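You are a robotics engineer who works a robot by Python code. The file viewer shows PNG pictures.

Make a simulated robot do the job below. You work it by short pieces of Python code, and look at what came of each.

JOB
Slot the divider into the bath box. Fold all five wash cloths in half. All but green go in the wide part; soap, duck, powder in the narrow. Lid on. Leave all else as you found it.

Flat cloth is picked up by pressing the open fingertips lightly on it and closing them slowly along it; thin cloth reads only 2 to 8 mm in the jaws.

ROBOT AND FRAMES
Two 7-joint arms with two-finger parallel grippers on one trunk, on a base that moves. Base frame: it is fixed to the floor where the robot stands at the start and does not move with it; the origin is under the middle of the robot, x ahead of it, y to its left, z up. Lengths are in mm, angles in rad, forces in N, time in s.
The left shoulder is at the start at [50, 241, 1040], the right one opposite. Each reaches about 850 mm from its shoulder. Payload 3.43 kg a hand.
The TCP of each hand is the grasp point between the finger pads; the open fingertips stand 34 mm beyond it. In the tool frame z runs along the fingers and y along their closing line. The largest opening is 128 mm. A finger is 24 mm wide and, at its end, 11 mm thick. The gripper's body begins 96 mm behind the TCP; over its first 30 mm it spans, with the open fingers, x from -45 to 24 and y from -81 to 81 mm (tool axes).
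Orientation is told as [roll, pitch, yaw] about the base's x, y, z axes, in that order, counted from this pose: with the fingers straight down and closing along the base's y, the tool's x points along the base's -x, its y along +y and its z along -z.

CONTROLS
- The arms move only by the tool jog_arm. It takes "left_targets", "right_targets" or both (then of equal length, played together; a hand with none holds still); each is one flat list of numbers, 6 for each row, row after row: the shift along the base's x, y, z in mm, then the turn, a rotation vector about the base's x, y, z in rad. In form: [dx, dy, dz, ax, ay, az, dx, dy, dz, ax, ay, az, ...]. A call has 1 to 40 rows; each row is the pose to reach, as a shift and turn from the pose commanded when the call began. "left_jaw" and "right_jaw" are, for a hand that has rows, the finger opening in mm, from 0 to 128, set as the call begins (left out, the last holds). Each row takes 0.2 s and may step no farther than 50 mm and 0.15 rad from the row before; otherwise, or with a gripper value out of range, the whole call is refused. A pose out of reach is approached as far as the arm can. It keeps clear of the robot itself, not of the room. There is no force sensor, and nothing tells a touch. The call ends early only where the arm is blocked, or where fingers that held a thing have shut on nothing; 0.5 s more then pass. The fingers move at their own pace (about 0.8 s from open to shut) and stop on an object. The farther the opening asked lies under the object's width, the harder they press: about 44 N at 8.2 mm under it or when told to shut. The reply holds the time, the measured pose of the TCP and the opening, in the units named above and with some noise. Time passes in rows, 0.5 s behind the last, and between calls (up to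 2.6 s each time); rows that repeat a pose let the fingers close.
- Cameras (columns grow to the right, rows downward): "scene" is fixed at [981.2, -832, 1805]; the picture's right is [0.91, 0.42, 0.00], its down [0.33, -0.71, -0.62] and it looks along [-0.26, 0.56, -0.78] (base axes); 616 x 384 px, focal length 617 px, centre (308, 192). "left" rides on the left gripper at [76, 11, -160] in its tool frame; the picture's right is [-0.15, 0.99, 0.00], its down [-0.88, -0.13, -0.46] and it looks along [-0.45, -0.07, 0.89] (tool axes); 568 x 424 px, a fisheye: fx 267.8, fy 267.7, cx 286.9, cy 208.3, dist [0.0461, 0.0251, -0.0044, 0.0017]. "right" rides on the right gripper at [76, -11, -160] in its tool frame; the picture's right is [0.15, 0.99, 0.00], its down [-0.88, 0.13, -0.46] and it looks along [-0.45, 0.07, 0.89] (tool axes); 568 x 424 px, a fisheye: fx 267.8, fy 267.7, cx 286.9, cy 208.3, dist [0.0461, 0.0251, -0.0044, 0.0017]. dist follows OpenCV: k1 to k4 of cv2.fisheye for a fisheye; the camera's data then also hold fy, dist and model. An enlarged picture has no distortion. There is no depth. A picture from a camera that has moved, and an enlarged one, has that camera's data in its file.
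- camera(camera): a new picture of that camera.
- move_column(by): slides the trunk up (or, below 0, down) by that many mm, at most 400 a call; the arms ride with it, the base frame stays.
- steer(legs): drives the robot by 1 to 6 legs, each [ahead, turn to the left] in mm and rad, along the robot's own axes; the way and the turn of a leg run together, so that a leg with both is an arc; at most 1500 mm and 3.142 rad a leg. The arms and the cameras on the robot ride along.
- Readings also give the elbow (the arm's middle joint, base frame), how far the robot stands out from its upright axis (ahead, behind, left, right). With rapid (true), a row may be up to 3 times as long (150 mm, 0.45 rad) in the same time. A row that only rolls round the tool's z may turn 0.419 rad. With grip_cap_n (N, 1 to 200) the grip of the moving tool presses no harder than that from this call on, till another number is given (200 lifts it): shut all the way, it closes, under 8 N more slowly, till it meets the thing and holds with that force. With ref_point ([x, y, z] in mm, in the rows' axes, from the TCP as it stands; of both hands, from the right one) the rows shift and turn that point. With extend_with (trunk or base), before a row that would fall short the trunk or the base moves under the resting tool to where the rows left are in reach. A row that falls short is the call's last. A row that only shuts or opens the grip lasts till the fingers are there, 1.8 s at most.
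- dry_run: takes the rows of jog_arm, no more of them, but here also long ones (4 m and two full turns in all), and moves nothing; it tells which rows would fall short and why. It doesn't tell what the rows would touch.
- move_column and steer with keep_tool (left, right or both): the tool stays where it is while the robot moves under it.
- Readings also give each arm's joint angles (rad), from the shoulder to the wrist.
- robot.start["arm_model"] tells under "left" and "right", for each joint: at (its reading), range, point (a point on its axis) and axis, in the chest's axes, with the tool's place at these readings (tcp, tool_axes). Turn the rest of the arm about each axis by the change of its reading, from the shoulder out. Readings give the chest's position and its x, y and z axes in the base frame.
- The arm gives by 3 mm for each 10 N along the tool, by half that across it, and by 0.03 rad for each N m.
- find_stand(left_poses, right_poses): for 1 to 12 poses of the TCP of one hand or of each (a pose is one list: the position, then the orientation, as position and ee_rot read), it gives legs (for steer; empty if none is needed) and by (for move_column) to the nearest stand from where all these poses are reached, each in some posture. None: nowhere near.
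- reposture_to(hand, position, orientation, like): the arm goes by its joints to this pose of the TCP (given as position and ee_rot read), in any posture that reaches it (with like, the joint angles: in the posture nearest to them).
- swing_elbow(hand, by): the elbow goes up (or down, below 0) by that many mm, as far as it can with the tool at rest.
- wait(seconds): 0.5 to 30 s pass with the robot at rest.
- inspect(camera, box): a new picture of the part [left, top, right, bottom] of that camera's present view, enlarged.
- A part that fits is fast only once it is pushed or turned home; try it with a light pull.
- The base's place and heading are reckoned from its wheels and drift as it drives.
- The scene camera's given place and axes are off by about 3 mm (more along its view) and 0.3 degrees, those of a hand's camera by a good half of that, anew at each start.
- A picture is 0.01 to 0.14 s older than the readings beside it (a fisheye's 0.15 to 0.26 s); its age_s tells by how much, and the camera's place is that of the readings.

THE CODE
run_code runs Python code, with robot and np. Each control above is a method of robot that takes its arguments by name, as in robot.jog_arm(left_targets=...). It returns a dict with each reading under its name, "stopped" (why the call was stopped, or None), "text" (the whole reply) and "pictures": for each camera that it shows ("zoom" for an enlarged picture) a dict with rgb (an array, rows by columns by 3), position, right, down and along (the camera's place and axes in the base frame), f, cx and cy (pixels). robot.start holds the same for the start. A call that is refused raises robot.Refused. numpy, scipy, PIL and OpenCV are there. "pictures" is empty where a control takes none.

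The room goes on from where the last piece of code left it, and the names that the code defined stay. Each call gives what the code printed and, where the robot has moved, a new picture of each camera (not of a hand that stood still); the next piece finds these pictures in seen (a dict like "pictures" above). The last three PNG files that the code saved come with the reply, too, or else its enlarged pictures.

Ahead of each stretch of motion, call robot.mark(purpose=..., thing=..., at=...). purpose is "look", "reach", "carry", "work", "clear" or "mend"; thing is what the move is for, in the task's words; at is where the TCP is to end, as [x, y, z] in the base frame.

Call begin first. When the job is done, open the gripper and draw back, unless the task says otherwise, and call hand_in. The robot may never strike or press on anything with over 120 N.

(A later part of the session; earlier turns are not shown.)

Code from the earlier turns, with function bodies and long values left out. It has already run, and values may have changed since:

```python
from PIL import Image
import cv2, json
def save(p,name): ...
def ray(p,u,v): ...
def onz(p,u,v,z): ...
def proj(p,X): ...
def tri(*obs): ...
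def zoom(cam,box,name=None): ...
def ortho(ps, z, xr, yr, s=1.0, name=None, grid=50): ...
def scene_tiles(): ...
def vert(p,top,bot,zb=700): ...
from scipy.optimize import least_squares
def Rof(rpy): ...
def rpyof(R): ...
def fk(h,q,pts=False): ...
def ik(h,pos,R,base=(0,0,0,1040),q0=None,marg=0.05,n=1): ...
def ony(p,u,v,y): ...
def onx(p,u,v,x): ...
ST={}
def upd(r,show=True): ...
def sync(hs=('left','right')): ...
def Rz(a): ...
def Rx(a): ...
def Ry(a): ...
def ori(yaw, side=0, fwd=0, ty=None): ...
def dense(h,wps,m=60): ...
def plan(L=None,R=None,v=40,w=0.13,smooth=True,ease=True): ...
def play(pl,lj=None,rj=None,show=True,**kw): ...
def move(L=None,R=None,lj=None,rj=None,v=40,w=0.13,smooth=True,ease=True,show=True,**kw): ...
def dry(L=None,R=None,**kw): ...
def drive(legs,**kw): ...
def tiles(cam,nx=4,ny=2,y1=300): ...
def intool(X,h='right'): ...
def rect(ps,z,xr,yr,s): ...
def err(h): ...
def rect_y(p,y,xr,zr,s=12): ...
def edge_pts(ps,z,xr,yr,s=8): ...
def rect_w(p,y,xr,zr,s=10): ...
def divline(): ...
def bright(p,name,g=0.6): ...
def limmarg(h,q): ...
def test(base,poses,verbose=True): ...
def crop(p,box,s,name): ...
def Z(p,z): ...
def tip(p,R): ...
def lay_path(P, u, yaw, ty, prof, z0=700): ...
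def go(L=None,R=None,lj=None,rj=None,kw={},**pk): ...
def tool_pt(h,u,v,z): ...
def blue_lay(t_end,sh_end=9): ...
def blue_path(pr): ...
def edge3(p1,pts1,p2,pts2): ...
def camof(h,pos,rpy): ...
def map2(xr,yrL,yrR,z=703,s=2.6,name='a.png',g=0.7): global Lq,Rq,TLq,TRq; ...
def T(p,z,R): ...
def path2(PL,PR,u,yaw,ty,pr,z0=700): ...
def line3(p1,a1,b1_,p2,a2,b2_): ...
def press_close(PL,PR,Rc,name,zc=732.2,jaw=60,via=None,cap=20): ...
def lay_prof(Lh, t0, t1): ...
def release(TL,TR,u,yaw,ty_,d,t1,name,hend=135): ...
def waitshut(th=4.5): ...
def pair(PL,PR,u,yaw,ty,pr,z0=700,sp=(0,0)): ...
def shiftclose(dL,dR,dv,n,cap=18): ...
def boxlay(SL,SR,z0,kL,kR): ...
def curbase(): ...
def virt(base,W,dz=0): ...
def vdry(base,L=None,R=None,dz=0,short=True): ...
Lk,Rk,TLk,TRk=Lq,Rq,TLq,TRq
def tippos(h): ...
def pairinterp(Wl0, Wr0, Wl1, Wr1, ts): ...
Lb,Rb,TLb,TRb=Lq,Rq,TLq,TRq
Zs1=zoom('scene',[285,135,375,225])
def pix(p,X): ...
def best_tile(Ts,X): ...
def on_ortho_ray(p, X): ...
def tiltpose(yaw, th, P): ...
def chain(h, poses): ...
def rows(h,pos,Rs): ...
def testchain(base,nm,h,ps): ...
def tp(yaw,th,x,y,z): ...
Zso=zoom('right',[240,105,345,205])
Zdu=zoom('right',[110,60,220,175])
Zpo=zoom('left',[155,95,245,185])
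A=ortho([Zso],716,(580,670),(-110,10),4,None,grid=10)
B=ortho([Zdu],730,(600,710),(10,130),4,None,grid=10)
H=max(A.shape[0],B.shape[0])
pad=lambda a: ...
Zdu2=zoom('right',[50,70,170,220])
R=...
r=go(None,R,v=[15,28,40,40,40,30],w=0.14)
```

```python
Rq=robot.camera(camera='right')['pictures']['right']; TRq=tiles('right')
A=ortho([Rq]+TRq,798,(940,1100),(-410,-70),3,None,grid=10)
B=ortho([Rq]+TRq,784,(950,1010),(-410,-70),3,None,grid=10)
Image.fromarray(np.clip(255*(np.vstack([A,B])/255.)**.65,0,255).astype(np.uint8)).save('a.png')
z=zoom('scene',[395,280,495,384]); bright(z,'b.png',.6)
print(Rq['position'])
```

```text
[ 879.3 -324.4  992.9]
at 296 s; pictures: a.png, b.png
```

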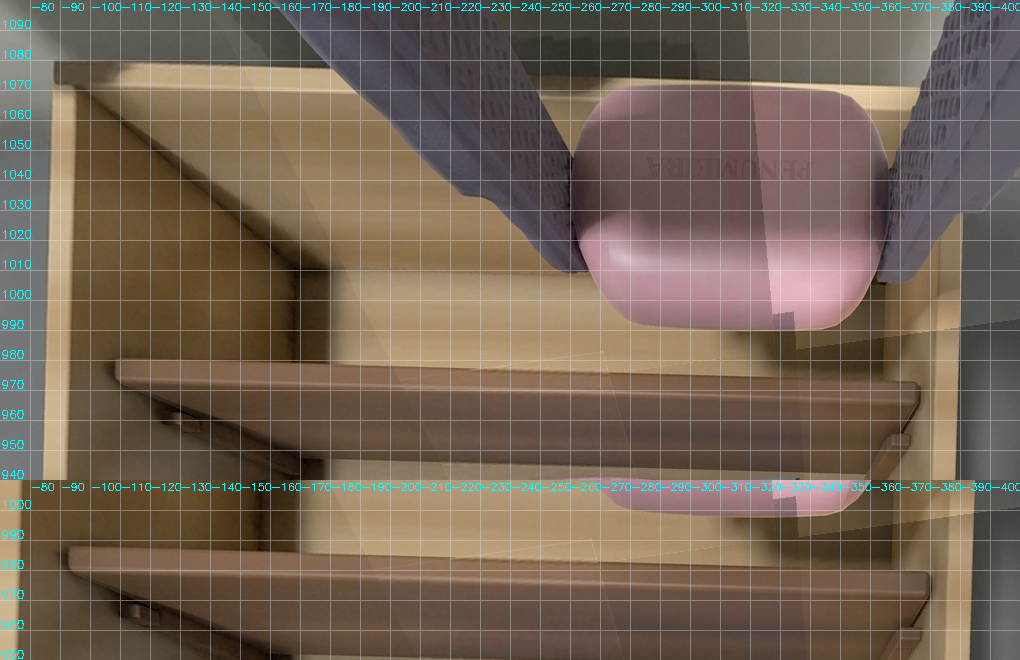

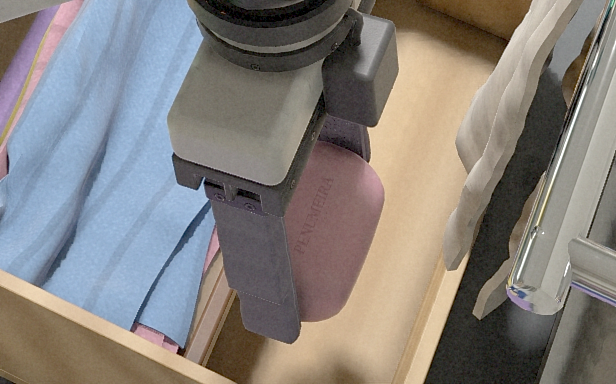

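```python
R=[tp(358.6,15,1021,-317,808),tp(358.6,15,1025,-317,770),tp(358.6,15,1025,-317,722),tp(358.6,15,1025,-317,711.5)]
r=go(None,R,v=[16,20,20,8])
```

```text
stopped: None | t 298.2
left [841.4, 205.1, 863.5] [0.0, -0.264, -0.002] open 74.8 q [1.658, 1.269, -1.482, 2.18, -1.663, 1.541, -2.206] elb [591.0, 435.0, 1051.0]
right [1016.9, -317.1, 746.7] [0.002, -0.265, -0.028] open 83.8 q [1.532, 0.593, -1.723, 1.353, -1.759, 1.206, -2.327] elb [722.0, -499.0, 1026.0]
base [417.4, -90.8, -0.029] chest [415.4, -91.8, 1039.7]
right err [ 0.7 -0.3  2.4] [ 0.002 -0.003 -0.003] rows 9
at 298 s; pictures: scene, right
```

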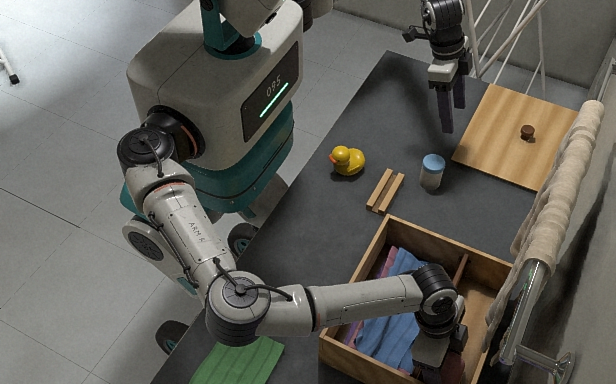

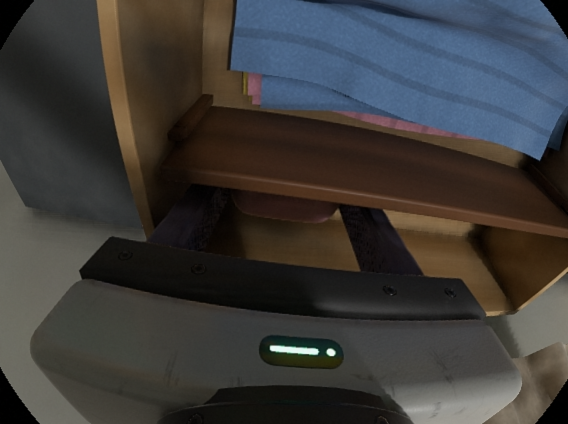

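```python
def ymask(p,lo=18,hi=38,s=120):
    h=cv2.cvtColor(p['rgb'],cv2.COLOR_RGB2HSV); return ((h[...,0]>=lo)&(h[...,0]<=hi)&(h[...,1]>s)&(h[...,2]>25))
print('eye',tri((Zdu,439,425),(Zdu2,448,431),on_ortho_ray(Lb,[611,34,725]),on_ortho_ray(Rb,[605,63,716])))
# sphere fit
def sph(obs):
    def f(x):
        o=[]
        for p,pts in obs:
            for uu,vv in pts:
                c,d=ray(p,uu,vv); w=x[:3]-c; o.append(np.linalg.norm(w-d*(w@d))-x[3])
        return o
    s=least_squares(f,[645,59,754,21]); return s.x.round(1),np.abs(s.fun).max().round(1)
o1=(Zdu,[(245,415),(280,340),(350,315),(420,350),(290,490),(345,512)])
o2=(Zdu2,[(214,410),(260,330),(350,308),(440,345),(260,490),(360,523)])
o3=(Lb,[tuple(pix(Lb,[x,y,725])) for x,y in [(648,60),(612,82),(575,58),(590,76),(635,40)]])
print(sph([o1,o2,o3]),sph([o1,o2]))
# visual hull with orange + yellow
views=[Zdu,Zdu2]+[best_tile(TLb,[655,70,740])[1],best_tile(TRb,[655,70,740])[1]]
g=np.mgrid[600:710:1.5,15:130:1.5,700:790:1.5].reshape(3,-1).T
keep=np.ones(len(g),bool)
def carve(p,off=(0,0,0),dil=3):
    m=ymask(p,0,38,110).astype(np.uint8); m=cv2.morphologyEx(m,cv2.MORPH_CLOSE,np.ones((25,25),np.uint8)); m=cv2.dilate(m,np.ones((dil,dil),np.uint8))
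    uv=proj(p,g+np.array(off)); H,W=m.shape; ins=(uv[:,0]>=0)&(uv[:,0]<W-1)&(uv[:,1]>=0)&(uv[:,1]<H-1)
    k=np.ones(len(g),bool); k[ins]=m[uv[ins,1].round().astype(int),uv[ins,0].round().astype(int)]>0; return k
for p in views: keep&=carve(p,dil=7)
keep&=carve(best_tile(TLk,[655,70,740])[1],off=(-1.5,4,0),dil=9)
keep&=carve(Zs1,off=(5,-8,0),dil=7)
V=g[keep]; print(len(V),V.min(0),V.max(0))
fd=np.array([np.cos(np.radians(-126)),np.sin(np.radians(-126)),0]); ld=np.array([-fd[1],fd[0],0])
for z0 in range(700,785,6):
    s=V[(V[:,2]>=z0)&(V[:,2]<z0+6)]
    if len(s): a=(s-[645,59,0])@fd; b=(s-[645,59,0])@ld; print(z0,'fwd',a.min().round(),a.max().round(),'lat',b.min().round(),b.max().round())
A=ortho([Zdu],753,(610,680),(15,95),6,None,grid=10); B=ortho([Zdu2],753,(610,680),(15,95),6,None,grid=10)
Image.fromarray(np.hstack([A,B])).save('a.png')
```

```text
eye (array([646.1,  38.3, 755.9]), [0.6, 0.6, 1.3, 2.3])
(array([641.3,  58.8, 750.8,  21.9]), np.float64(0.9)) (array([640.3,  60. , 749.4,  22. ]), np.float64(1.1))
73456 [610.5  31.5 700. ] [696.  115.5 787. ]
700 fwd -51.0 11.0 lat -38.0 28.0
706 fwd -53.0 13.0 lat -39.0 31.0
712 fwd -56.0 15.0 lat -39.0 34.0
718 fwd -59.0 15.0 lat -40.0 37.0
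724 fwd -59.0 17.0 lat -40.0 40.0
730 fwd -57.0 20.0 lat -40.0 42.0
736 fwd -54.0 23.0 lat -38.0 40.0
742 fwd -51.0 26.0 lat -36.0 38.0
748 fwd -47.0 28.0 lat -32.0 36.0
754 fwd -43.0 27.0 lat -28.0 33.0
760 fwd -40.0 23.0 lat -25.0 31.0
766 fwd -36.0 19.0 lat -19.0 29.0
772 fwd -14.0 15.0 lat -11.0 22.0
778 fwd -11.0 10.0 lat -1.0 20.0
784 fwd -6.0 5.0 lat 7.0 16.0
at 298 s; pictures: a.png
```

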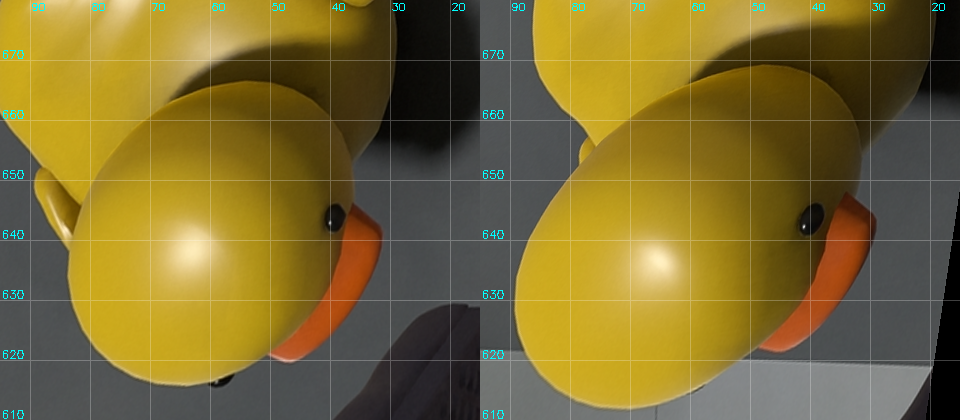

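```python
robot.mark(purpose='clear',thing='soap',at=[1000,-317,860])
move(None,[(None,None)],rj=92,grip_cap_n=200,ease=False,show=False)
R=[tp(358.6,15,1023,-316.5,760),tp(358.6,15,1010,-316,826)]
r=go(None,R,v=[20,30])
if r and not r['stopped']:
    robot.mark(purpose='reach',thing='duck',at=[646,53,777])
    R=[tp(320,15,940,-275,850),tp(275,15,850,-205,860),tp(230,15,770,-130,860),tp(185,15,705,-45,850),tp(145,15,654,47,800)]
    r=go(None,R,rj=72,v=45,w=0.145)
```

```text
stopped: None | t 300.6
left [841.6, 205.0, 863.3] [0.0, -0.262, -0.002] open 74.8 q [1.658, 1.269, -1.482, 2.18, -1.662, 1.543, -2.206] elb [591.0, 435.0, 1051.0]
right [1001.0, -315.5, 859.2] [-0.003, -0.26, -0.028] open 91.8 q [1.714, 0.637, -1.639, 1.443, -1.649, 1.426, -2.325] elb [713.0, -509.0, 1076.0]
base [417.5, -90.8, -0.029] chest [415.7, -91.9, 1039.6]
right err [-0.2  0.3  0.4] [-0.003  0.002 -0.004] rows 6
stopped: None | t 306.5
left [841.7, 204.9, 863.3] [0.0, -0.262, -0.002] open 74.8 q [1.656, 1.269, -1.482, 2.182, -1.663, 1.541, -2.206] elb [591.0, 435.0, 1052.0]
right [661.7, 41.9, 833.0] [0.0, -0.26, 2.529] open 71.8 q [1.988, -0.152, -1.822, 1.737, -0.977, 1.04, 2.258] elb [740.0, -276.0, 1158.0]
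base [417.5, -90.8, -0.029] chest [415.8, -92.0, 1040.3]
right err [ 0.5 -0.1  0.2] [-0.001 -0.001 -0.002] rows 27
at 306 s; pictures: scene, right
```

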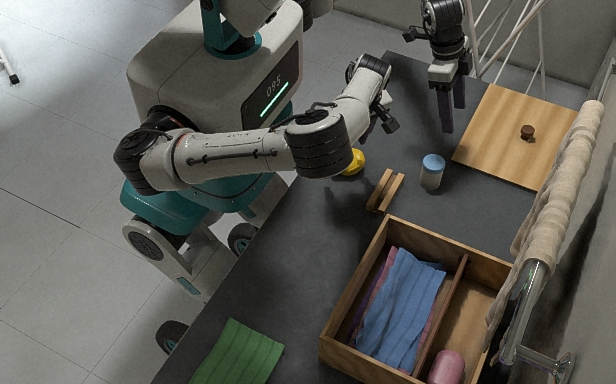

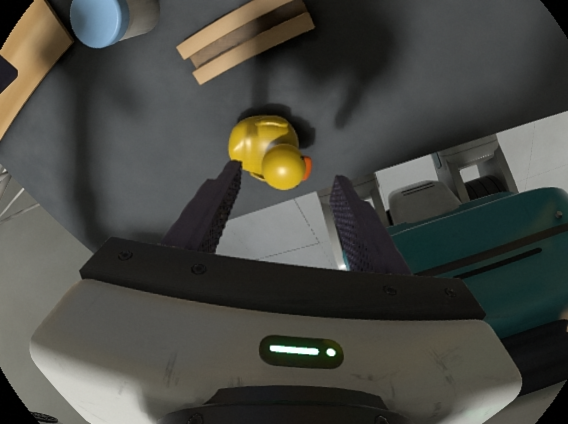

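```python
Zd3=zoom('right',[220,105,325,200]); bright(Zd3,'a.png',.75)
# view on the duck's own middle plane
def plane_img(p,o,e1,e2,r1,r2,s,grid=10):
    a=np.arange(r1[0],r1[1],1/s); b=np.arange(r2[1],r2[0],-1/s); A_,B_=np.meshgrid(a,b)
    P=o+A_.reshape(-1,1)*e1+B_.reshape(-1,1)*e2; uv=proj(p,P).astype(np.float32)
    im=cv2.remap(p['rgb'],uv[:,0].reshape(A_.shape),uv[:,1].reshape(A_.shape),cv2.INTER_CUBIC); im=np.clip(255*(im/255.)**.7,0,255).astype(np.uint8); ov=im.copy()
    for x in range(int(np.ceil(r1[0]/grid))*grid,int(r1[1]),grid): c=int((x-r1[0])*s); cv2.line(ov,(c,0),(c,im.shape[0]),(255,255,255),1); cv2.putText(ov,str(x),(c+1,10),0,.35,(0,255,255),1)
    for y in range(int(np.ceil(r2[0]/grid))*grid,int(r2[1]),grid): c=int((r2[1]-y)*s); cv2.line(ov,(0,c),(im.shape[1],c),(255,255,255),1); cv2.putText(ov,str(y),(1,c-2),0,.35,(0,255,255),1)
    return cv2.addWeighted(im,.45,ov,.55,0)
fd=np.array([np.cos(np.radians(-125)),np.sin(np.radians(-125)),0]); ld=np.array([-fd[1],fd[0],0])
A=plane_img(Zd3,np.array([641.3,58.8,751]),fd,-ld,(-75,40),(-50,50),4.5)
B=plane_img(Zs1,np.array([646.3,50.8,0]),fd,np.array([0,0,1.]),(-75,40),(695,795),4.5)
Image.fromarray(np.hstack([A[::-1][::-1],B])).save('b.png')
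z=zoom('scene',[405,320,485,384]); bright(z,'c.png',.7)
print(Zd3['position'])
```

```text
[761.5 -13.6 967.4]
at 306 s; pictures: a.png, b.png, c.png
```

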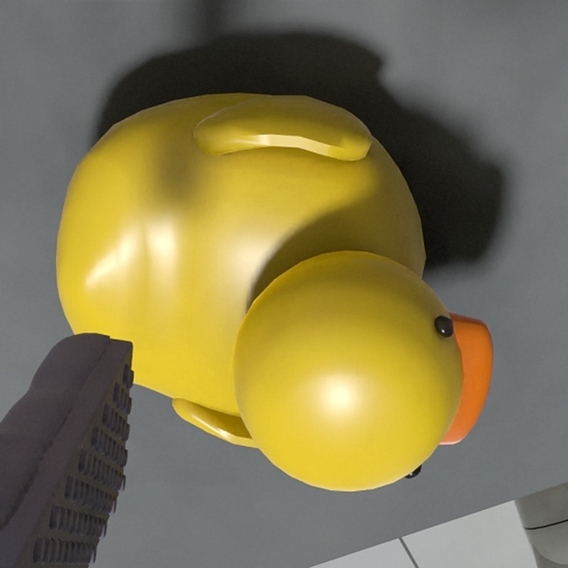

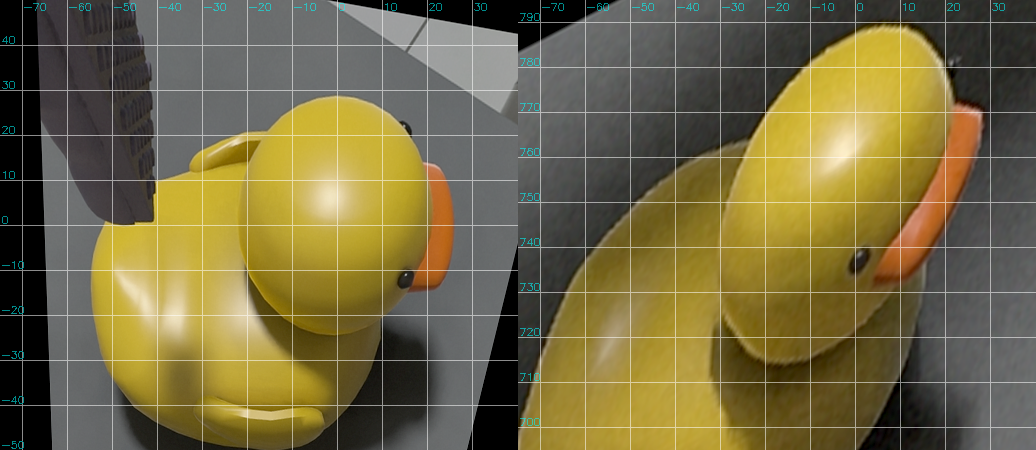

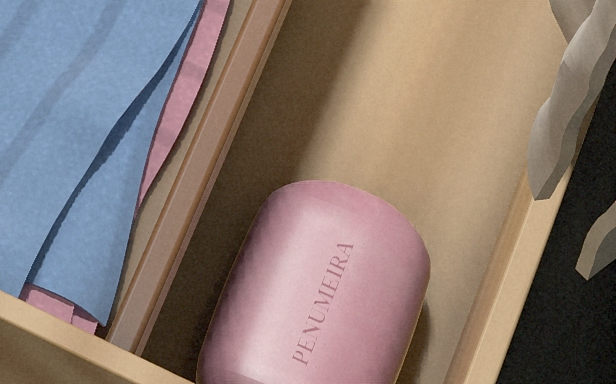

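```python
r=go(None,[tp(145,15,643.5,54.7,765),tp(145,15,638.8,58.1,744.5)],rj=62,v=[18,9])
if r and not r['stopped'] and abs(err('right')[0][2])<2.5:
    r=move(None,[(None,None)],rj=30,grip_cap_n=12,ease=False)
```

```text
stopped: None | t 307.9
left [841.7, 205.0, 863.3] [0.0, -0.262, -0.002] open 74.8 q [1.656, 1.271, -1.482, 2.182, -1.663, 1.541, -2.206] elb [591.0, 435.0, 1052.0]
right [646.6, 52.9, 777.8] [0.0, -0.26, 2.531] open 61.7 q [1.92, -0.243, -1.922, 1.731, -1.058, 0.918, 2.311] elb [743.0, -250.0, 1135.0]
base [417.5, -90.8, -0.029] chest [415.8, -91.9, 1040.3]
right err [ 0.6 -0.2  0.5] [-0.001 -0.001  0.   ] rows 6
stopped: None | t 309.7
left [841.6, 205.1, 863.3] [0.0, -0.262, -0.002] open 74.8 q [1.656, 1.271, -1.482, 2.182, -1.663, 1.541, -2.206] elb [591.0, 435.0, 1052.0]
right [646.5, 52.9, 777.8] [0.0, -0.26, 2.531] open 47.0 q [1.92, -0.243, -1.922, 1.731, -1.058, 0.918, 2.311] elb [743.0, -250.0, 1135.0]
base [417.5, -90.8, -0.029] chest [415.8, -91.9, 1040.3]
right err [ 0.5 -0.2  0.5] [-0.001 -0.001  0.   ] rows 1
at 310 s; pictures: scene, right
```

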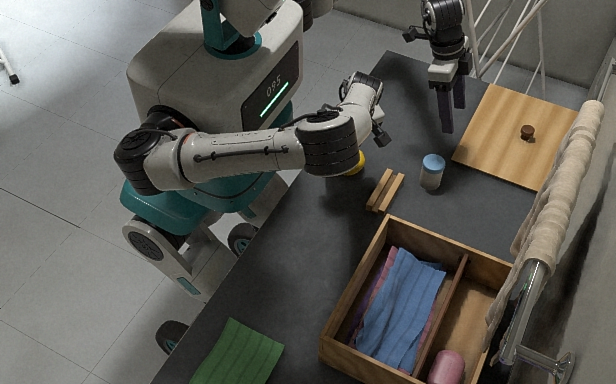

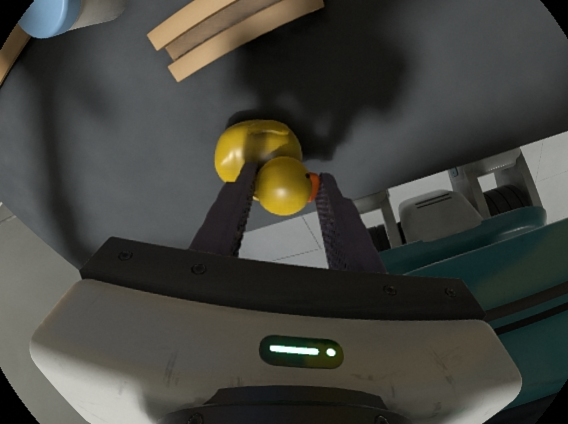

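```python
Zg0=zoom('right',[205,110,345,230])
robot.mark(purpose='carry',thing='duck',at=[1017,-208,785])
r=go(None,[tp(145,15,643,55,790)],v=14)
```

```text
stopped: None | t 311.2
left [841.6, 205.1, 863.3] [0.0, -0.262, -0.002] open 74.8 q [1.656, 1.271, -1.482, 2.182, -1.663, 1.541, -2.206] elb [591.0, 435.0, 1051.0]
right [650.5, 50.1, 823.6] [0.0, -0.26, 2.531] open 47.0 q [1.984, -0.192, -1.833, 1.737, -0.99, 1.009, 2.29] elb [739.0, -264.0, 1156.0]
base [417.5, -90.8, -0.029] chest [415.8, -91.9, 1040.2]
right err [0.3 0.1 0.8] [-0.001 -0.001  0.   ] rows 5
at 311 s; pictures: scene, right, 1279_zoom.png
```

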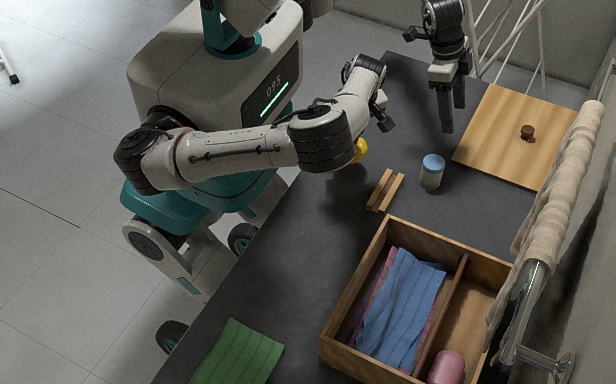

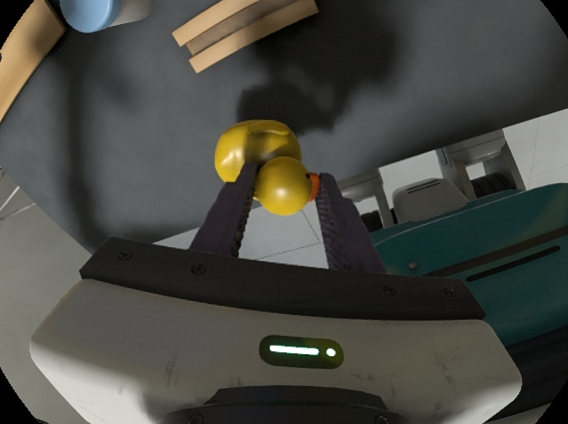

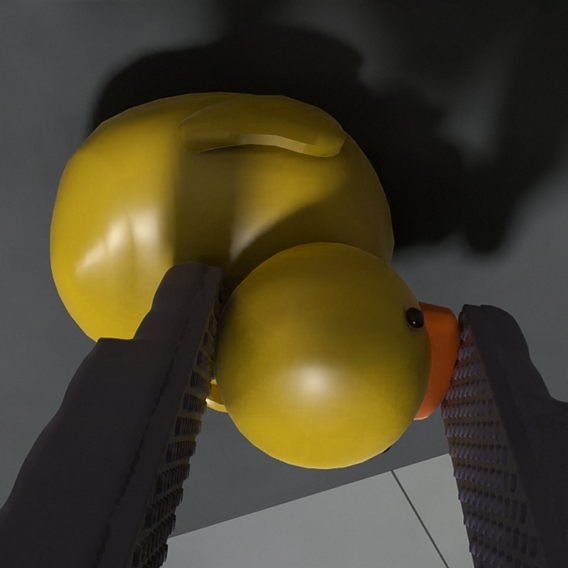

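```python
Zg1=zoom('right',[205,110,345,230]); Image.fromarray(np.hstack([Zg0['rgb'],Zg1['rgb']])).save('a.png')
```

```text
at 311 s; pictures: a.png
```

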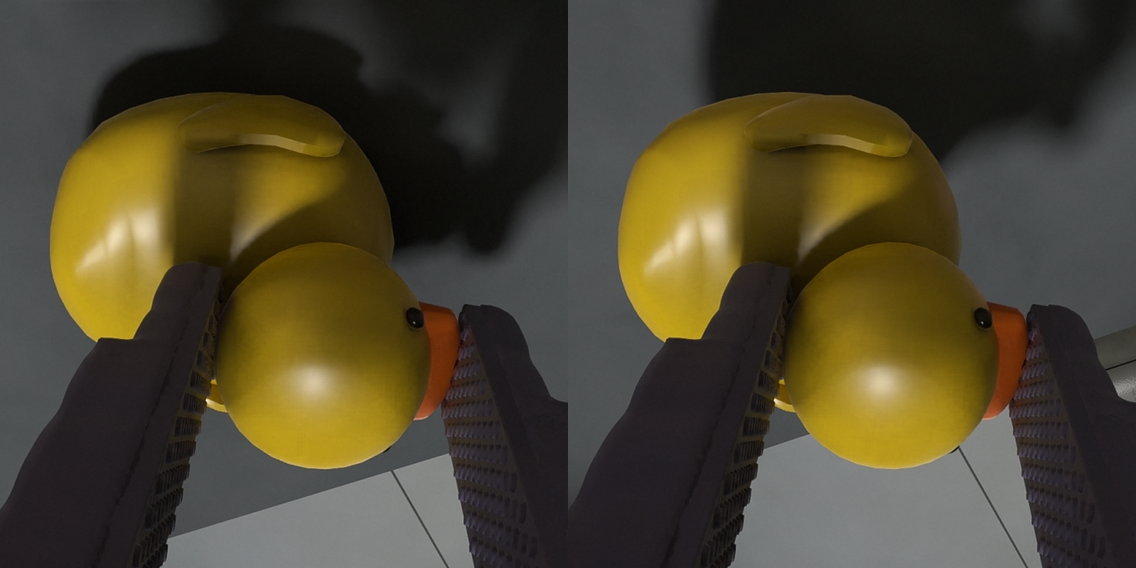

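```python
R=[tp(160,15,672,20,850),tp(195,15,720,-45,880),tp(235,15,790,-110,888),tp(280,15,870,-160,888),tp(322,15,950,-195,882),tp(358.6,15,1020,-210,862)]
r=go(None,R,v=[28,40,40,40,40,30],w=0.135)
```

```text
stopped: None | t 317.6
left [841.7, 205.1, 863.3] [0.0, -0.262, -0.002] open 74.8 q [1.658, 1.271, -1.482, 2.18, -1.663, 1.541, -2.206] elb [591.0, 435.0, 1051.0]
right [1012.0, -209.9, 895.0] [0.002, -0.265, -0.03] open 47.0 q [1.798, 0.351, -1.667, 1.279, -1.573, 1.454, -2.21] elb [747.0, -430.0, 1105.0]
base [417.5, -90.8, -0.029] chest [415.8, -91.9, 1039.7]
right err [ 0.8 -0.1  0.2] [ 0.002 -0.003 -0.005] rows 30
at 318 s; pictures: scene, right
```

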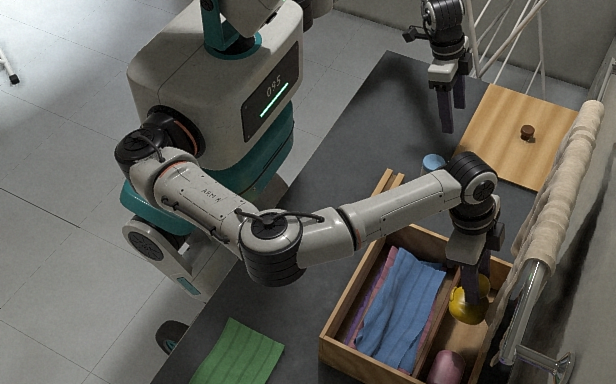

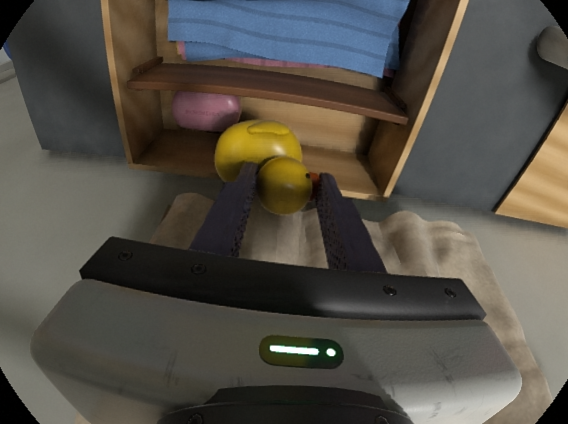

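```python
Zg2=zoom('right',[205,110,345,230]); Image.fromarray(np.hstack([Zg1['rgb'],Zg2['rgb']])).save('a.png')
z=zoom('scene',[405,230,545,384]); bright(z,'b.png',.65)
Rq=robot.camera(camera='right')['pictures']['right']; TRq=tiles('right')
A=ortho([Rq]+TRq,798,(940,1100),(-410,-70),3,None,grid=10)
B=ortho([Rq]+TRq,784,(950,1010),(-410,-70),3,None,grid=10)
Image.fromarray(np.clip(255*(np.vstack([A,B])/255.)**.65,0,255).astype(np.uint8)).save('c.png')
```

```text
at 318 s; pictures: a.png, b.png, c.png
```

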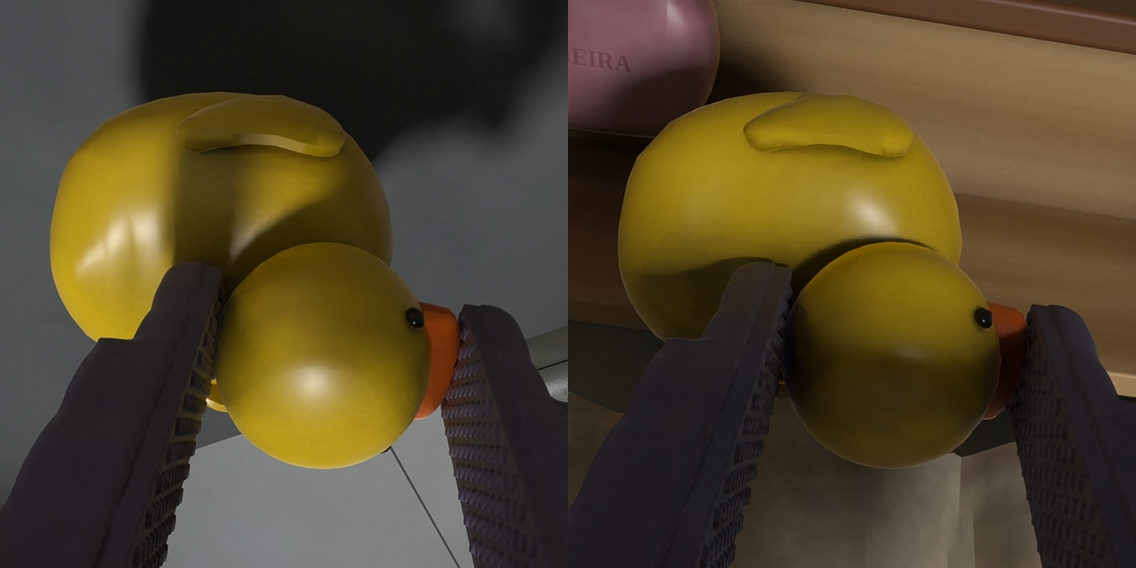

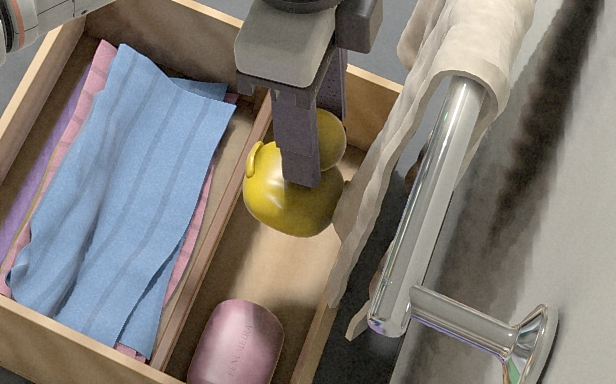

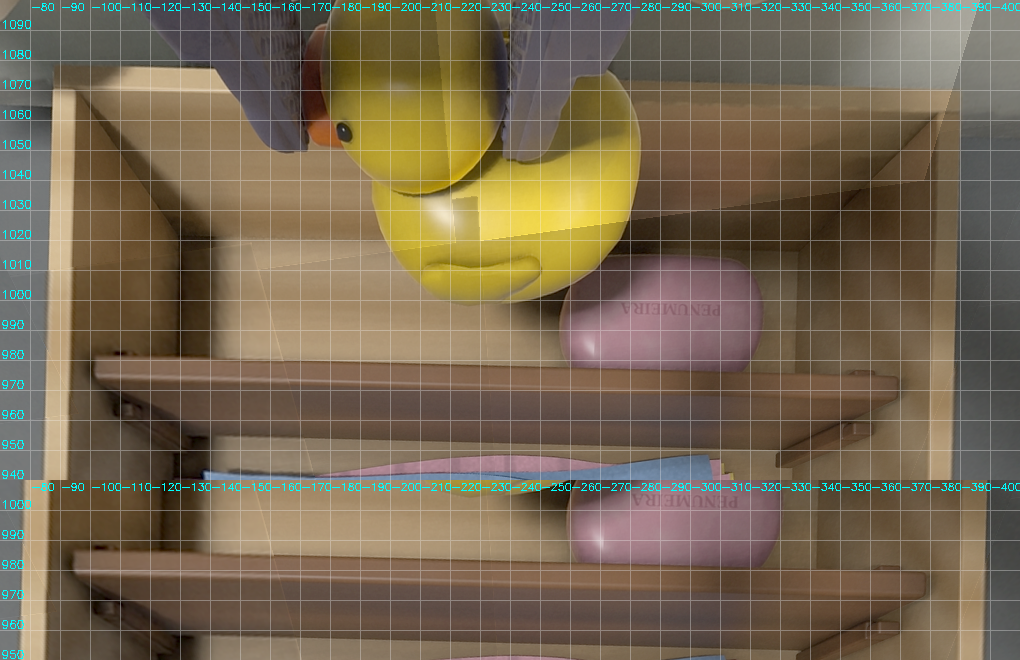

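```python
R=[tp(358.6,15,1026,-210,842),tp(358.6,15,1026.3,-210,800),tp(358.6,15,1026.3,-210,763),tp(358.6,15,1026.3,-210,752.5)]
r=go(None,R,v=[12,12,18,7])
```

```text
stopped: None | t 319.9
left [841.6, 205.1, 863.3] [0.0, -0.262, -0.002] open 74.8 q [1.658, 1.269, -1.482, 2.18, -1.663, 1.541, -2.206] elb [591.0, 435.0, 1051.0]
right [1017.8, -209.6, 785.9] [0.002, -0.265, -0.03] open 47.0 q [1.623, 0.344, -1.744, 1.279, -1.696, 1.279, -2.169] elb [755.0, -429.0, 1051.9]
base [417.5, -90.8, -0.029] chest [415.8, -91.9, 1039.7]
right err [0.3 0.2 0.6] [ 0.002 -0.003 -0.005] rows 10
at 320 s; pictures: scene, right
```

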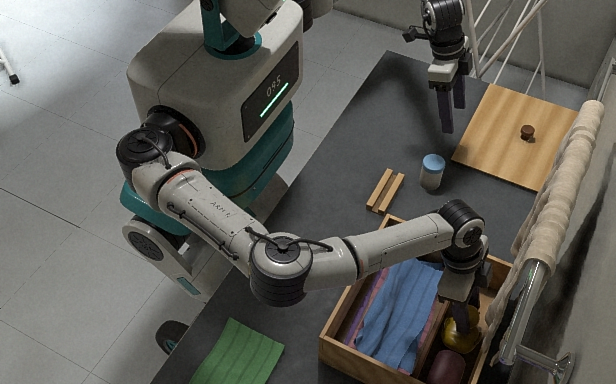

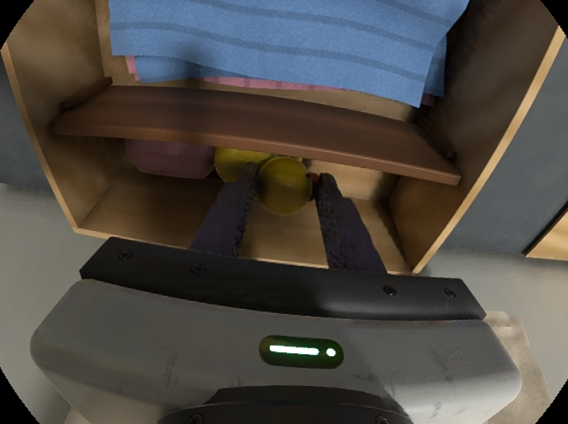

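```python
robot.mark(purpose='clear',thing='duck',at=[990,-215,880])
move(None,[(None,None)],rj=60,grip_cap_n=200,ease=False,show=False)
r=go(None,[tp(358.6,15,1022,-210,790),tp(358.6,15,1000,-215,850)],v=[15,30])
print(tri((Zpo,290,378),on_ortho_ray(Lb,[844,120.5,770])))
Image.fromarray(np.hstack([ortho([Zpo],zz,(805,885),(80,160),4,None,grid=10) for zz in (700,765,770)])).save('a.png')
```

```text
stopped: None | t 322.4
left [841.6, 205.0, 863.3] [0.0, -0.262, -0.002] open 74.8 q [1.658, 1.269, -1.482, 2.18, -1.663, 1.541, -2.206] elb [591.0, 435.0, 1051.0]
right [991.5, -215.1, 883.0] [0.0, -0.26, -0.026] open 60.1 q [1.784, 0.41, -1.663, 1.401, -1.597, 1.454, -2.147] elb [742.0, -447.0, 1099.0]
base [417.5, -90.8, -0.029] chest [415.8, -92.0, 1039.7]
right err [ 0.3 -0.3  0.2] [ 0.     0.002 -0.002] rows 6
(array([843.5, 119.5, 770.7]), [1.1, 1.1])
at 322 s; pictures: scene, right, a.png
```

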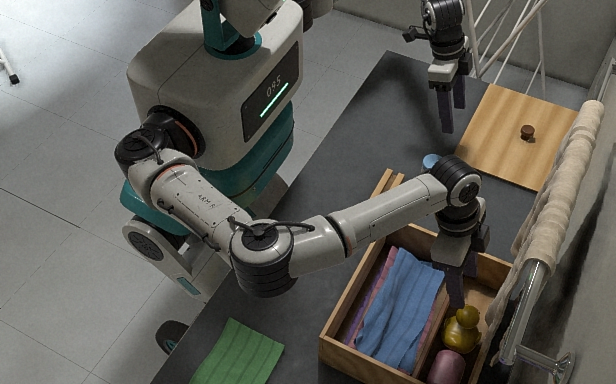

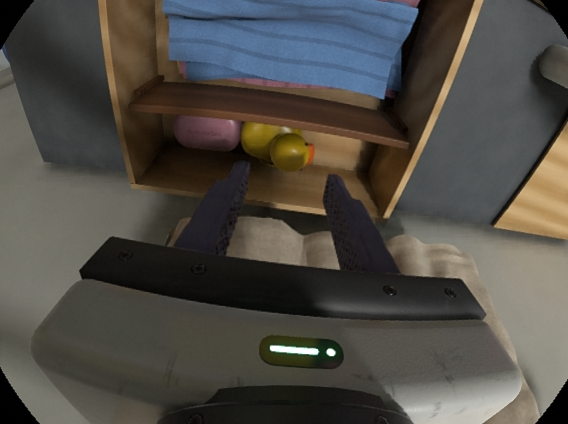

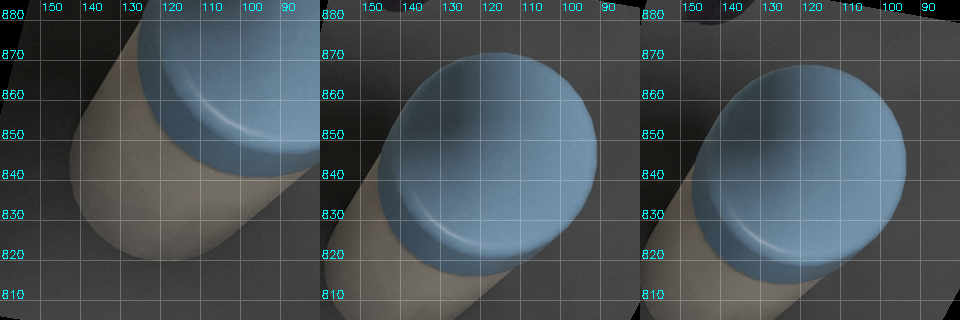

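```python
robot.mark(purpose='reach',thing='powder',at=[838,118,781])
L=[tp(0,15,836,135,812),tp(0,15,839,119,785),tp(0,15,847.2,118.5,748)]
R=[tp(358.6,15,920,-340,875),tp(358.6,15,870,-420,880),tp(358.6,15,840,-470,880)]
r=go(L,R,lj=72,v=[40,32,16])
if r and not r['stopped'] and abs(err('left')[0][2])<2:
    r=move([(None,None)],None,lj=30,grip_cap_n=12,ease=False)
```

```text
stopped: None | t 325.2
left [838.8, 118.6, 781.5] [0.0, -0.262, -0.002] open 71.6 q [1.478, 1.011, -1.576, 2.217, -1.909, 1.449, -1.888] elb [660.0, 395.0, 1022.0]
right [831.6, -469.5, 913.3] [0.0, -0.26, -0.026] open 60.1 q [1.909, 1.354, -1.599, 2.037, -1.534, 1.607, -2.459] elb [532.0, -635.0, 1067.0]
base [417.5, -90.8, -0.029] chest [415.8, -91.9, 1039.1]
left err [0.4 0.1 0.7] [-0.    -0.    -0.002] rows 12
right err [0.4 0.3 0.5] [ 0.     0.002 -0.002] rows 12
stopped: None | t 327.4
left [838.8, 118.6, 781.3] [0.0, -0.262, -0.002] open 48.7 q [1.478, 1.012, -1.576, 2.217, -1.909, 1.449, -1.888] elb [660.0, 395.0, 1022.0]
right [831.8, -469.3, 913.3] [-0.002, -0.26, -0.026] open 60.1 q [1.909, 1.354, -1.599, 2.037, -1.534, 1.607, -2.459] elb [533.0, -635.0, 1067.0]
base [417.5, -90.8, -0.029] chest [415.8, -91.9, 1039.1]
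left err [0.4 0.1 0.5] [-0.    -0.    -0.002] rows 1
at 327 s; pictures: scene, right, left
```

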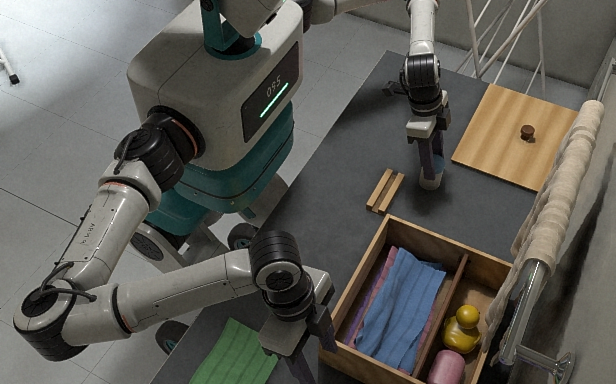

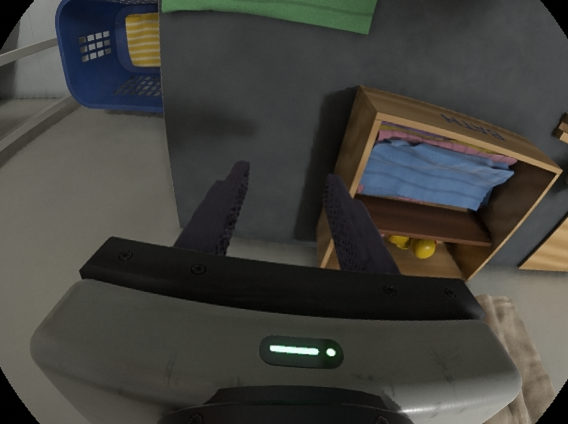

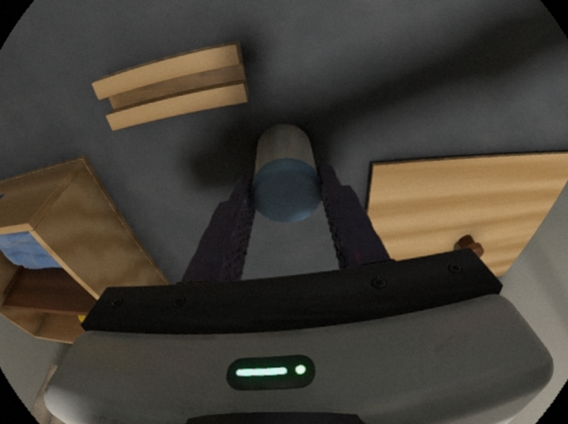

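```python
Lp=robot.camera(camera='left')['pictures']['left']; TLp=tiles('left'); Zk0=zoom('left',[440,215,500,275])
robot.mark(purpose='carry',thing='powder',at=[1019,-141,789])
L=[tp(0,15,847,116,790),tp(0,15,865,75,860),tp(-1,15,940,-40,882),tp(-1.4,15,1022,-141,864)]
r=go(L,None,v=[16,30,36,26])
```

```text
stopped: None | t 331.1
left [1013.4, -139.7, 896.6] [-0.002, -0.26, -0.024] open 48.7 q [1.709, -0.056, -1.497, 0.911, -1.714, 1.557, -2.175] elb [776.0, 102.0, 1083.0]
right [831.8, -469.2, 913.3] [-0.002, -0.26, -0.026] open 60.1 q [1.906, 1.353, -1.595, 2.037, -1.534, 1.607, -2.457] elb [533.0, -635.0, 1067.0]
base [417.5, -90.8, -0.029] chest [415.8, -91.8, 1039.0]
left err [ 0.2  1.1 -0.2] [-0.002  0.002 -0.   ] rows 16
at 331 s; pictures: scene, left, 1316_zoom.png, 1317_zoom.png, 1318_zoom.png
```

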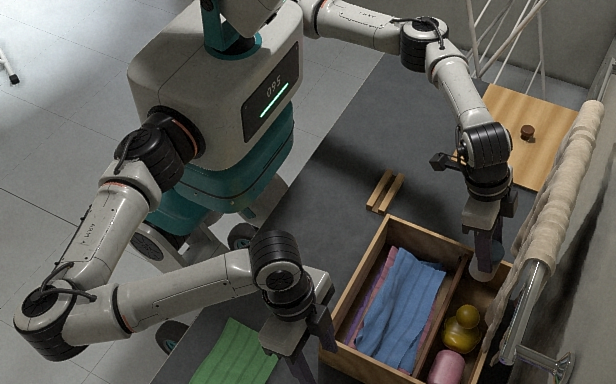

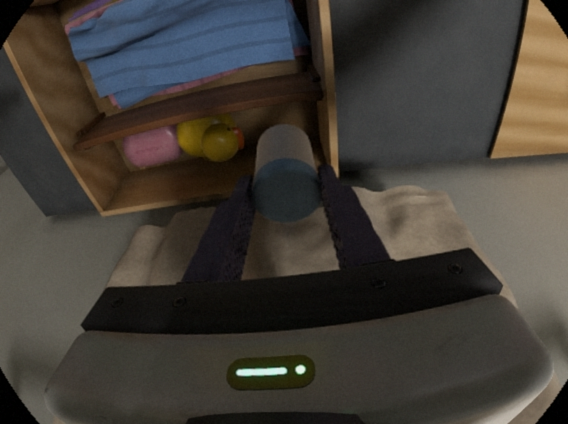

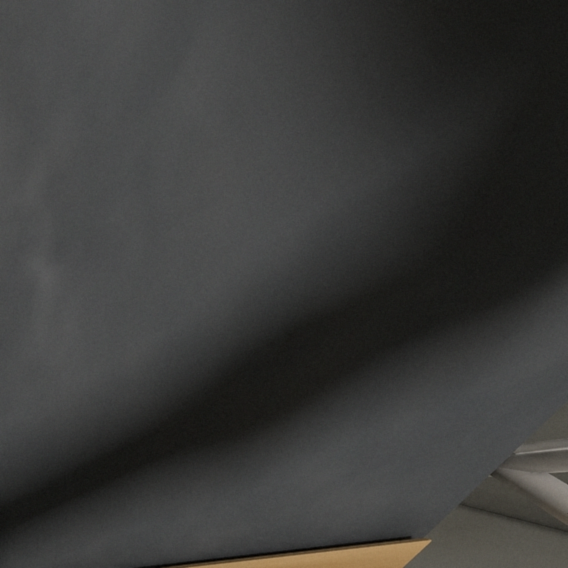

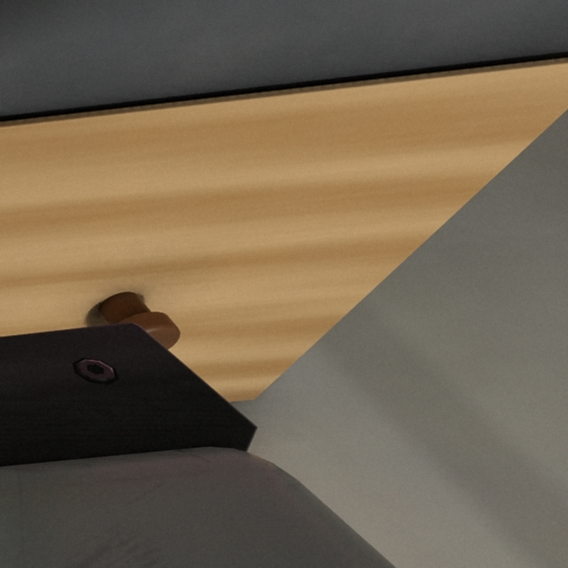

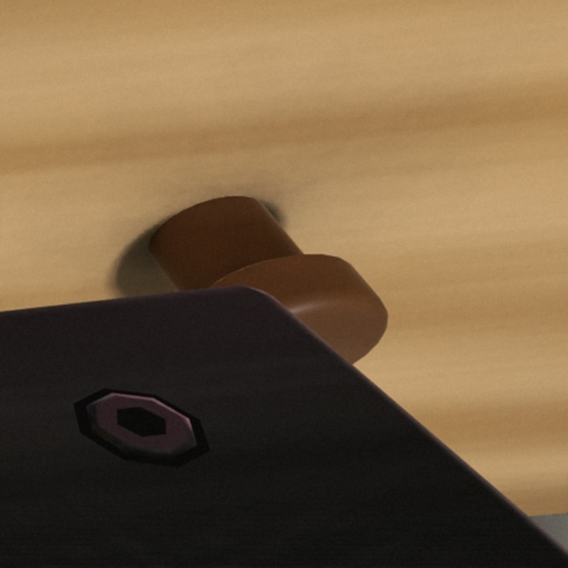

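```python
Lq=robot.camera(camera='left')['pictures']['left']; TLq=tiles('left')
A=ortho([Lq]+TLq,798,(940,1100),(-410,-70),3,None,grid=10)
B=ortho([Lq]+TLq,758,(980,1070),(-410,-70),3,None,grid=10)
Image.fromarray(np.clip(255*(np.vstack([A,B])/255.)**.6,0,255).astype(np.uint8)).save('a.png')
z=zoom('scene',[405,220,545,374]); bright(z,'b.png',.65)
```

```text
at 331 s; pictures: a.png, b.png
```

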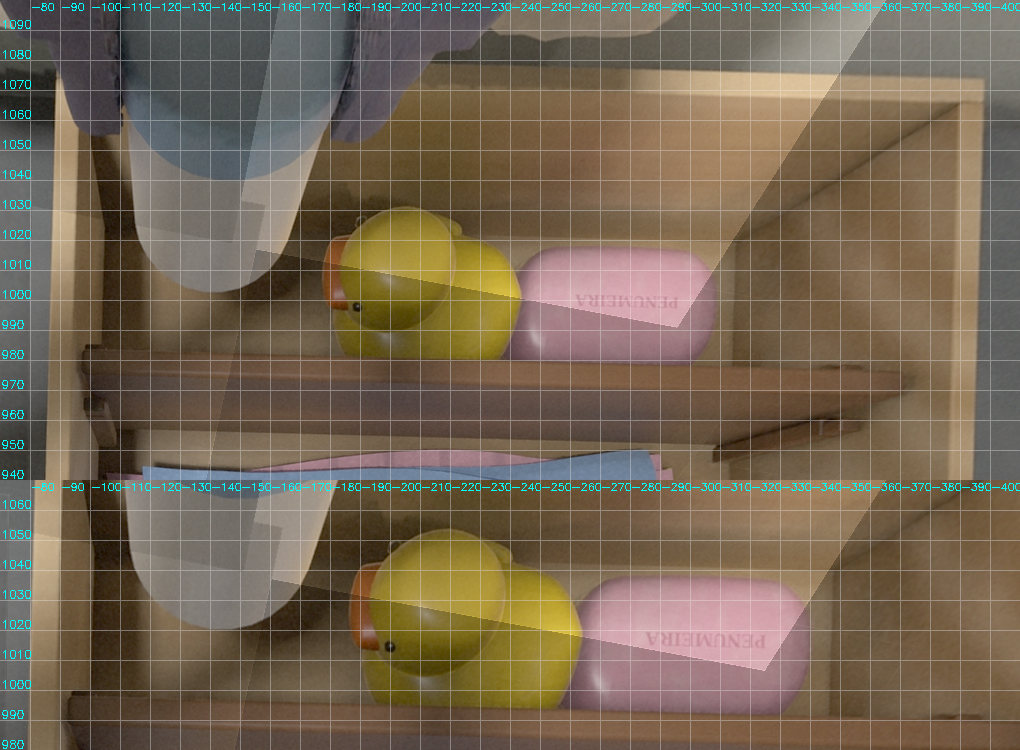

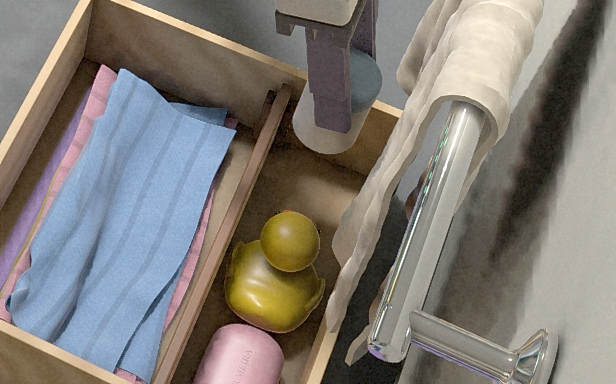

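```python
L=[tp(-1.4,15,1027,-143,845),tp(-1.4,15,1028.5,-143,800),tp(-1.4,15,1028.5,-143,767),tp(-1.4,15,1028.5,-143,756)]
r=go(L,None,v=[14,18,16,7])
```

```text
stopped: None | t 333.3
left [1020.2, -142.3, 789.4] [-0.003, -0.262, -0.023] open 48.7 q [1.539, -0.061, -1.593, 0.906, -1.799, 1.386, -2.147] elb [779.0, 101.0, 1029.0]
right [831.7, -469.3, 913.3] [-0.002, -0.26, -0.026] open 60.1 q [1.906, 1.353, -1.595, 2.037, -1.534, 1.607, -2.459] elb [533.0, -635.0, 1067.0]
base [417.4, -90.8, -0.029] chest [415.7, -91.9, 1039.0]
left err [0.5 0.5 0.6] [-0.003 -0.     0.001] rows 9
at 333 s; pictures: scene, left
```

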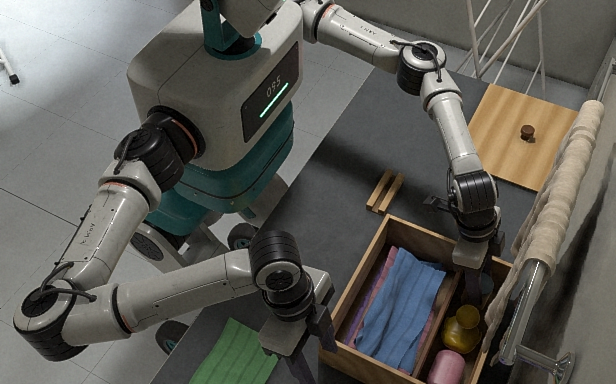

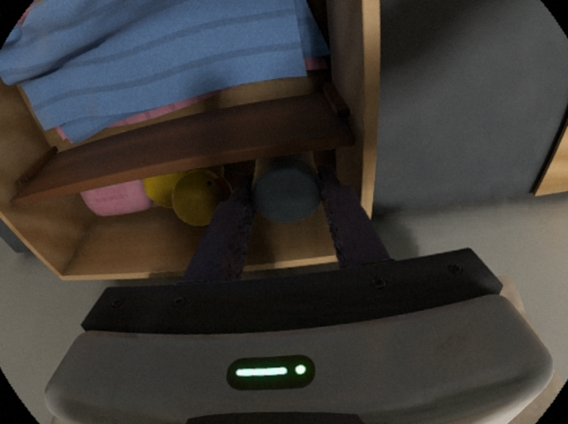

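```python
Zks=zoom('scene',[505,112,550,152])
print('knob stem base from Zk0',onz(Zk0,215,235,716),onz(Zk0,215,235,712),' scene',onz(Zks,308,230,716))
bright(Zks,'a.png',.8)
import re
for yaw,th in [(0,10),(0,15),(-20,15),(-30,15),(-45,15),(-45,20),(-60,20),(-90,15),(-30,20),(-45,25)]:
    W=[tp(0,15,1000,-140,860),tp(yaw,th,1000,355,820),tp(yaw,th,1019,355,725),tp(yaw,th,990,355,850),tp(yaw,th,880,50,850),tp(yaw,th,880,-237,850),tp(yaw,th,937,-237,835),tp(yaw,th,937,-237,815)]
    t=robot.dry_run(left_targets=rows('left',[w[0] for w in W],[w[1] for w in W]))['text']
    q,e=ik('left',*W[-1],base=(*curbase(),1040),q0=ST['left_joint angles']);q0_,e=ik('left',*W[2],base=(*curbase(),1040),q0=ST['left_joint angles'])
    print(yaw,th,q0_.round(2),q.round(2),t[:150])
```

```text
knob stem base from Zk0 [1006.803  347.554  716.   ] [1012.438  351.89   712.   ]  scene [1023.309  336.313  716.   ]
0 10 [ 1.53  0.96 -1.67  1.1  -1.57  1.26 -2.95] [ 1.64 -0.28 -1.52  0.88 -1.7   1.57 -1.96] every row is in reach
0 15 [ 1.44  1.03 -1.55  1.22 -1.66  1.21 -2.91] [ 1.64 -0.24 -1.55  1.02 -1.76  1.54 -1.85] every row is in reach
-20 15 [ 1.84  1.04 -2.17  1.41 -1.57  0.93 -2.95] [ 1.63 -0.16 -1.53  1.11 -1.74  1.47 -2.18] left hand would fall short: row 2, 3, 4, 5 (row 2: joint 7 at its end (1 is at the shoulder); short by 77.0 mm and 0.07 rad; another posture of the ar
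-30 15 [ 2.03  0.98 -2.5   1.51 -1.57  0.75 -2.95] [ 1.62 -0.13 -1.52  1.14 -1.72  1.44 -2.37] left hand would fall short: row 2, 3, 4, 5 (row 2: joint 7 at its end (1 is at the shoulder); short by 125.0 mm and 0.122 rad; another posture of the 
-45 15 [ 2.03  1.01 -2.52  1.6  -1.78  0.69 -2.95] [ 1.61 -0.09 -1.51  1.14 -1.68  1.41 -2.66] left hand would fall short: row 2, 3, 4, 5 (row 2: joint 7 at its end (1 is at the shoulder); short by 180.0 mm and 0.279 rad; another posture of the 
-45 20 [ 2.03  1.06 -2.52  1.62 -1.82  0.61 -2.95] [ 1.6  -0.02 -1.51  1.29 -1.74  1.34 -2.58] left hand would fall short: row 2, 3, 4, 5 (row 2: joint 7 at its end (1 is at the shoulder); short by 179.0 mm and 0.279 rad; another posture of the 
-60 20 [ 1.98  1.08 -2.52  1.66 -2.05  0.53 -2.95] [ 1.57  0.01 -1.47  1.25 -1.68  1.32 -2.92] left hand would fall short: row 2, 3, 4, 5 (row 2: joint 7 at its end (1 is at the shoulder); short by 222.0 mm and 0.471 rad; another posture of the 
-90 15 [ 1.31  0.7  -2.52  0.08 -2.81 -1.49 -2.32] [ 1.83  0.03 -1.83  1.49 -1.57  1.01 -2.95] left hand would fall short: row 2, 3, 4, 5, 6, 7, 8 (row 2: joint 7 at its end (1 is at the shoulder); short by 286.0 mm and 0.89 rad; another posture
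-30 20 [ 2.05  1.04 -2.52  1.55 -1.61  0.66 -2.95] [ 1.62 -0.07 -1.54  1.28 -1.79  1.38 -2.27] left hand would fall short: row 2, 3, 4, 5 (row 2: joint 7 at its end (1 is at the shoulder); short by 122.0 mm and 0.14 rad; another posture of the a
-45 25 [ 2.02  1.12 -2.52  1.64 -1.86  0.52 -2.95] [ 1.59  0.05 -1.53  1.41 -1.81  1.26 -2.5 ] left hand would fall short: row 2, 3, 4, 5 (row 2: joint 7 at its end (1 is at the shoulder); short by 179.0 mm and 0.297 rad; another posture of the
at 333 s; pictures: scene, a.png
```

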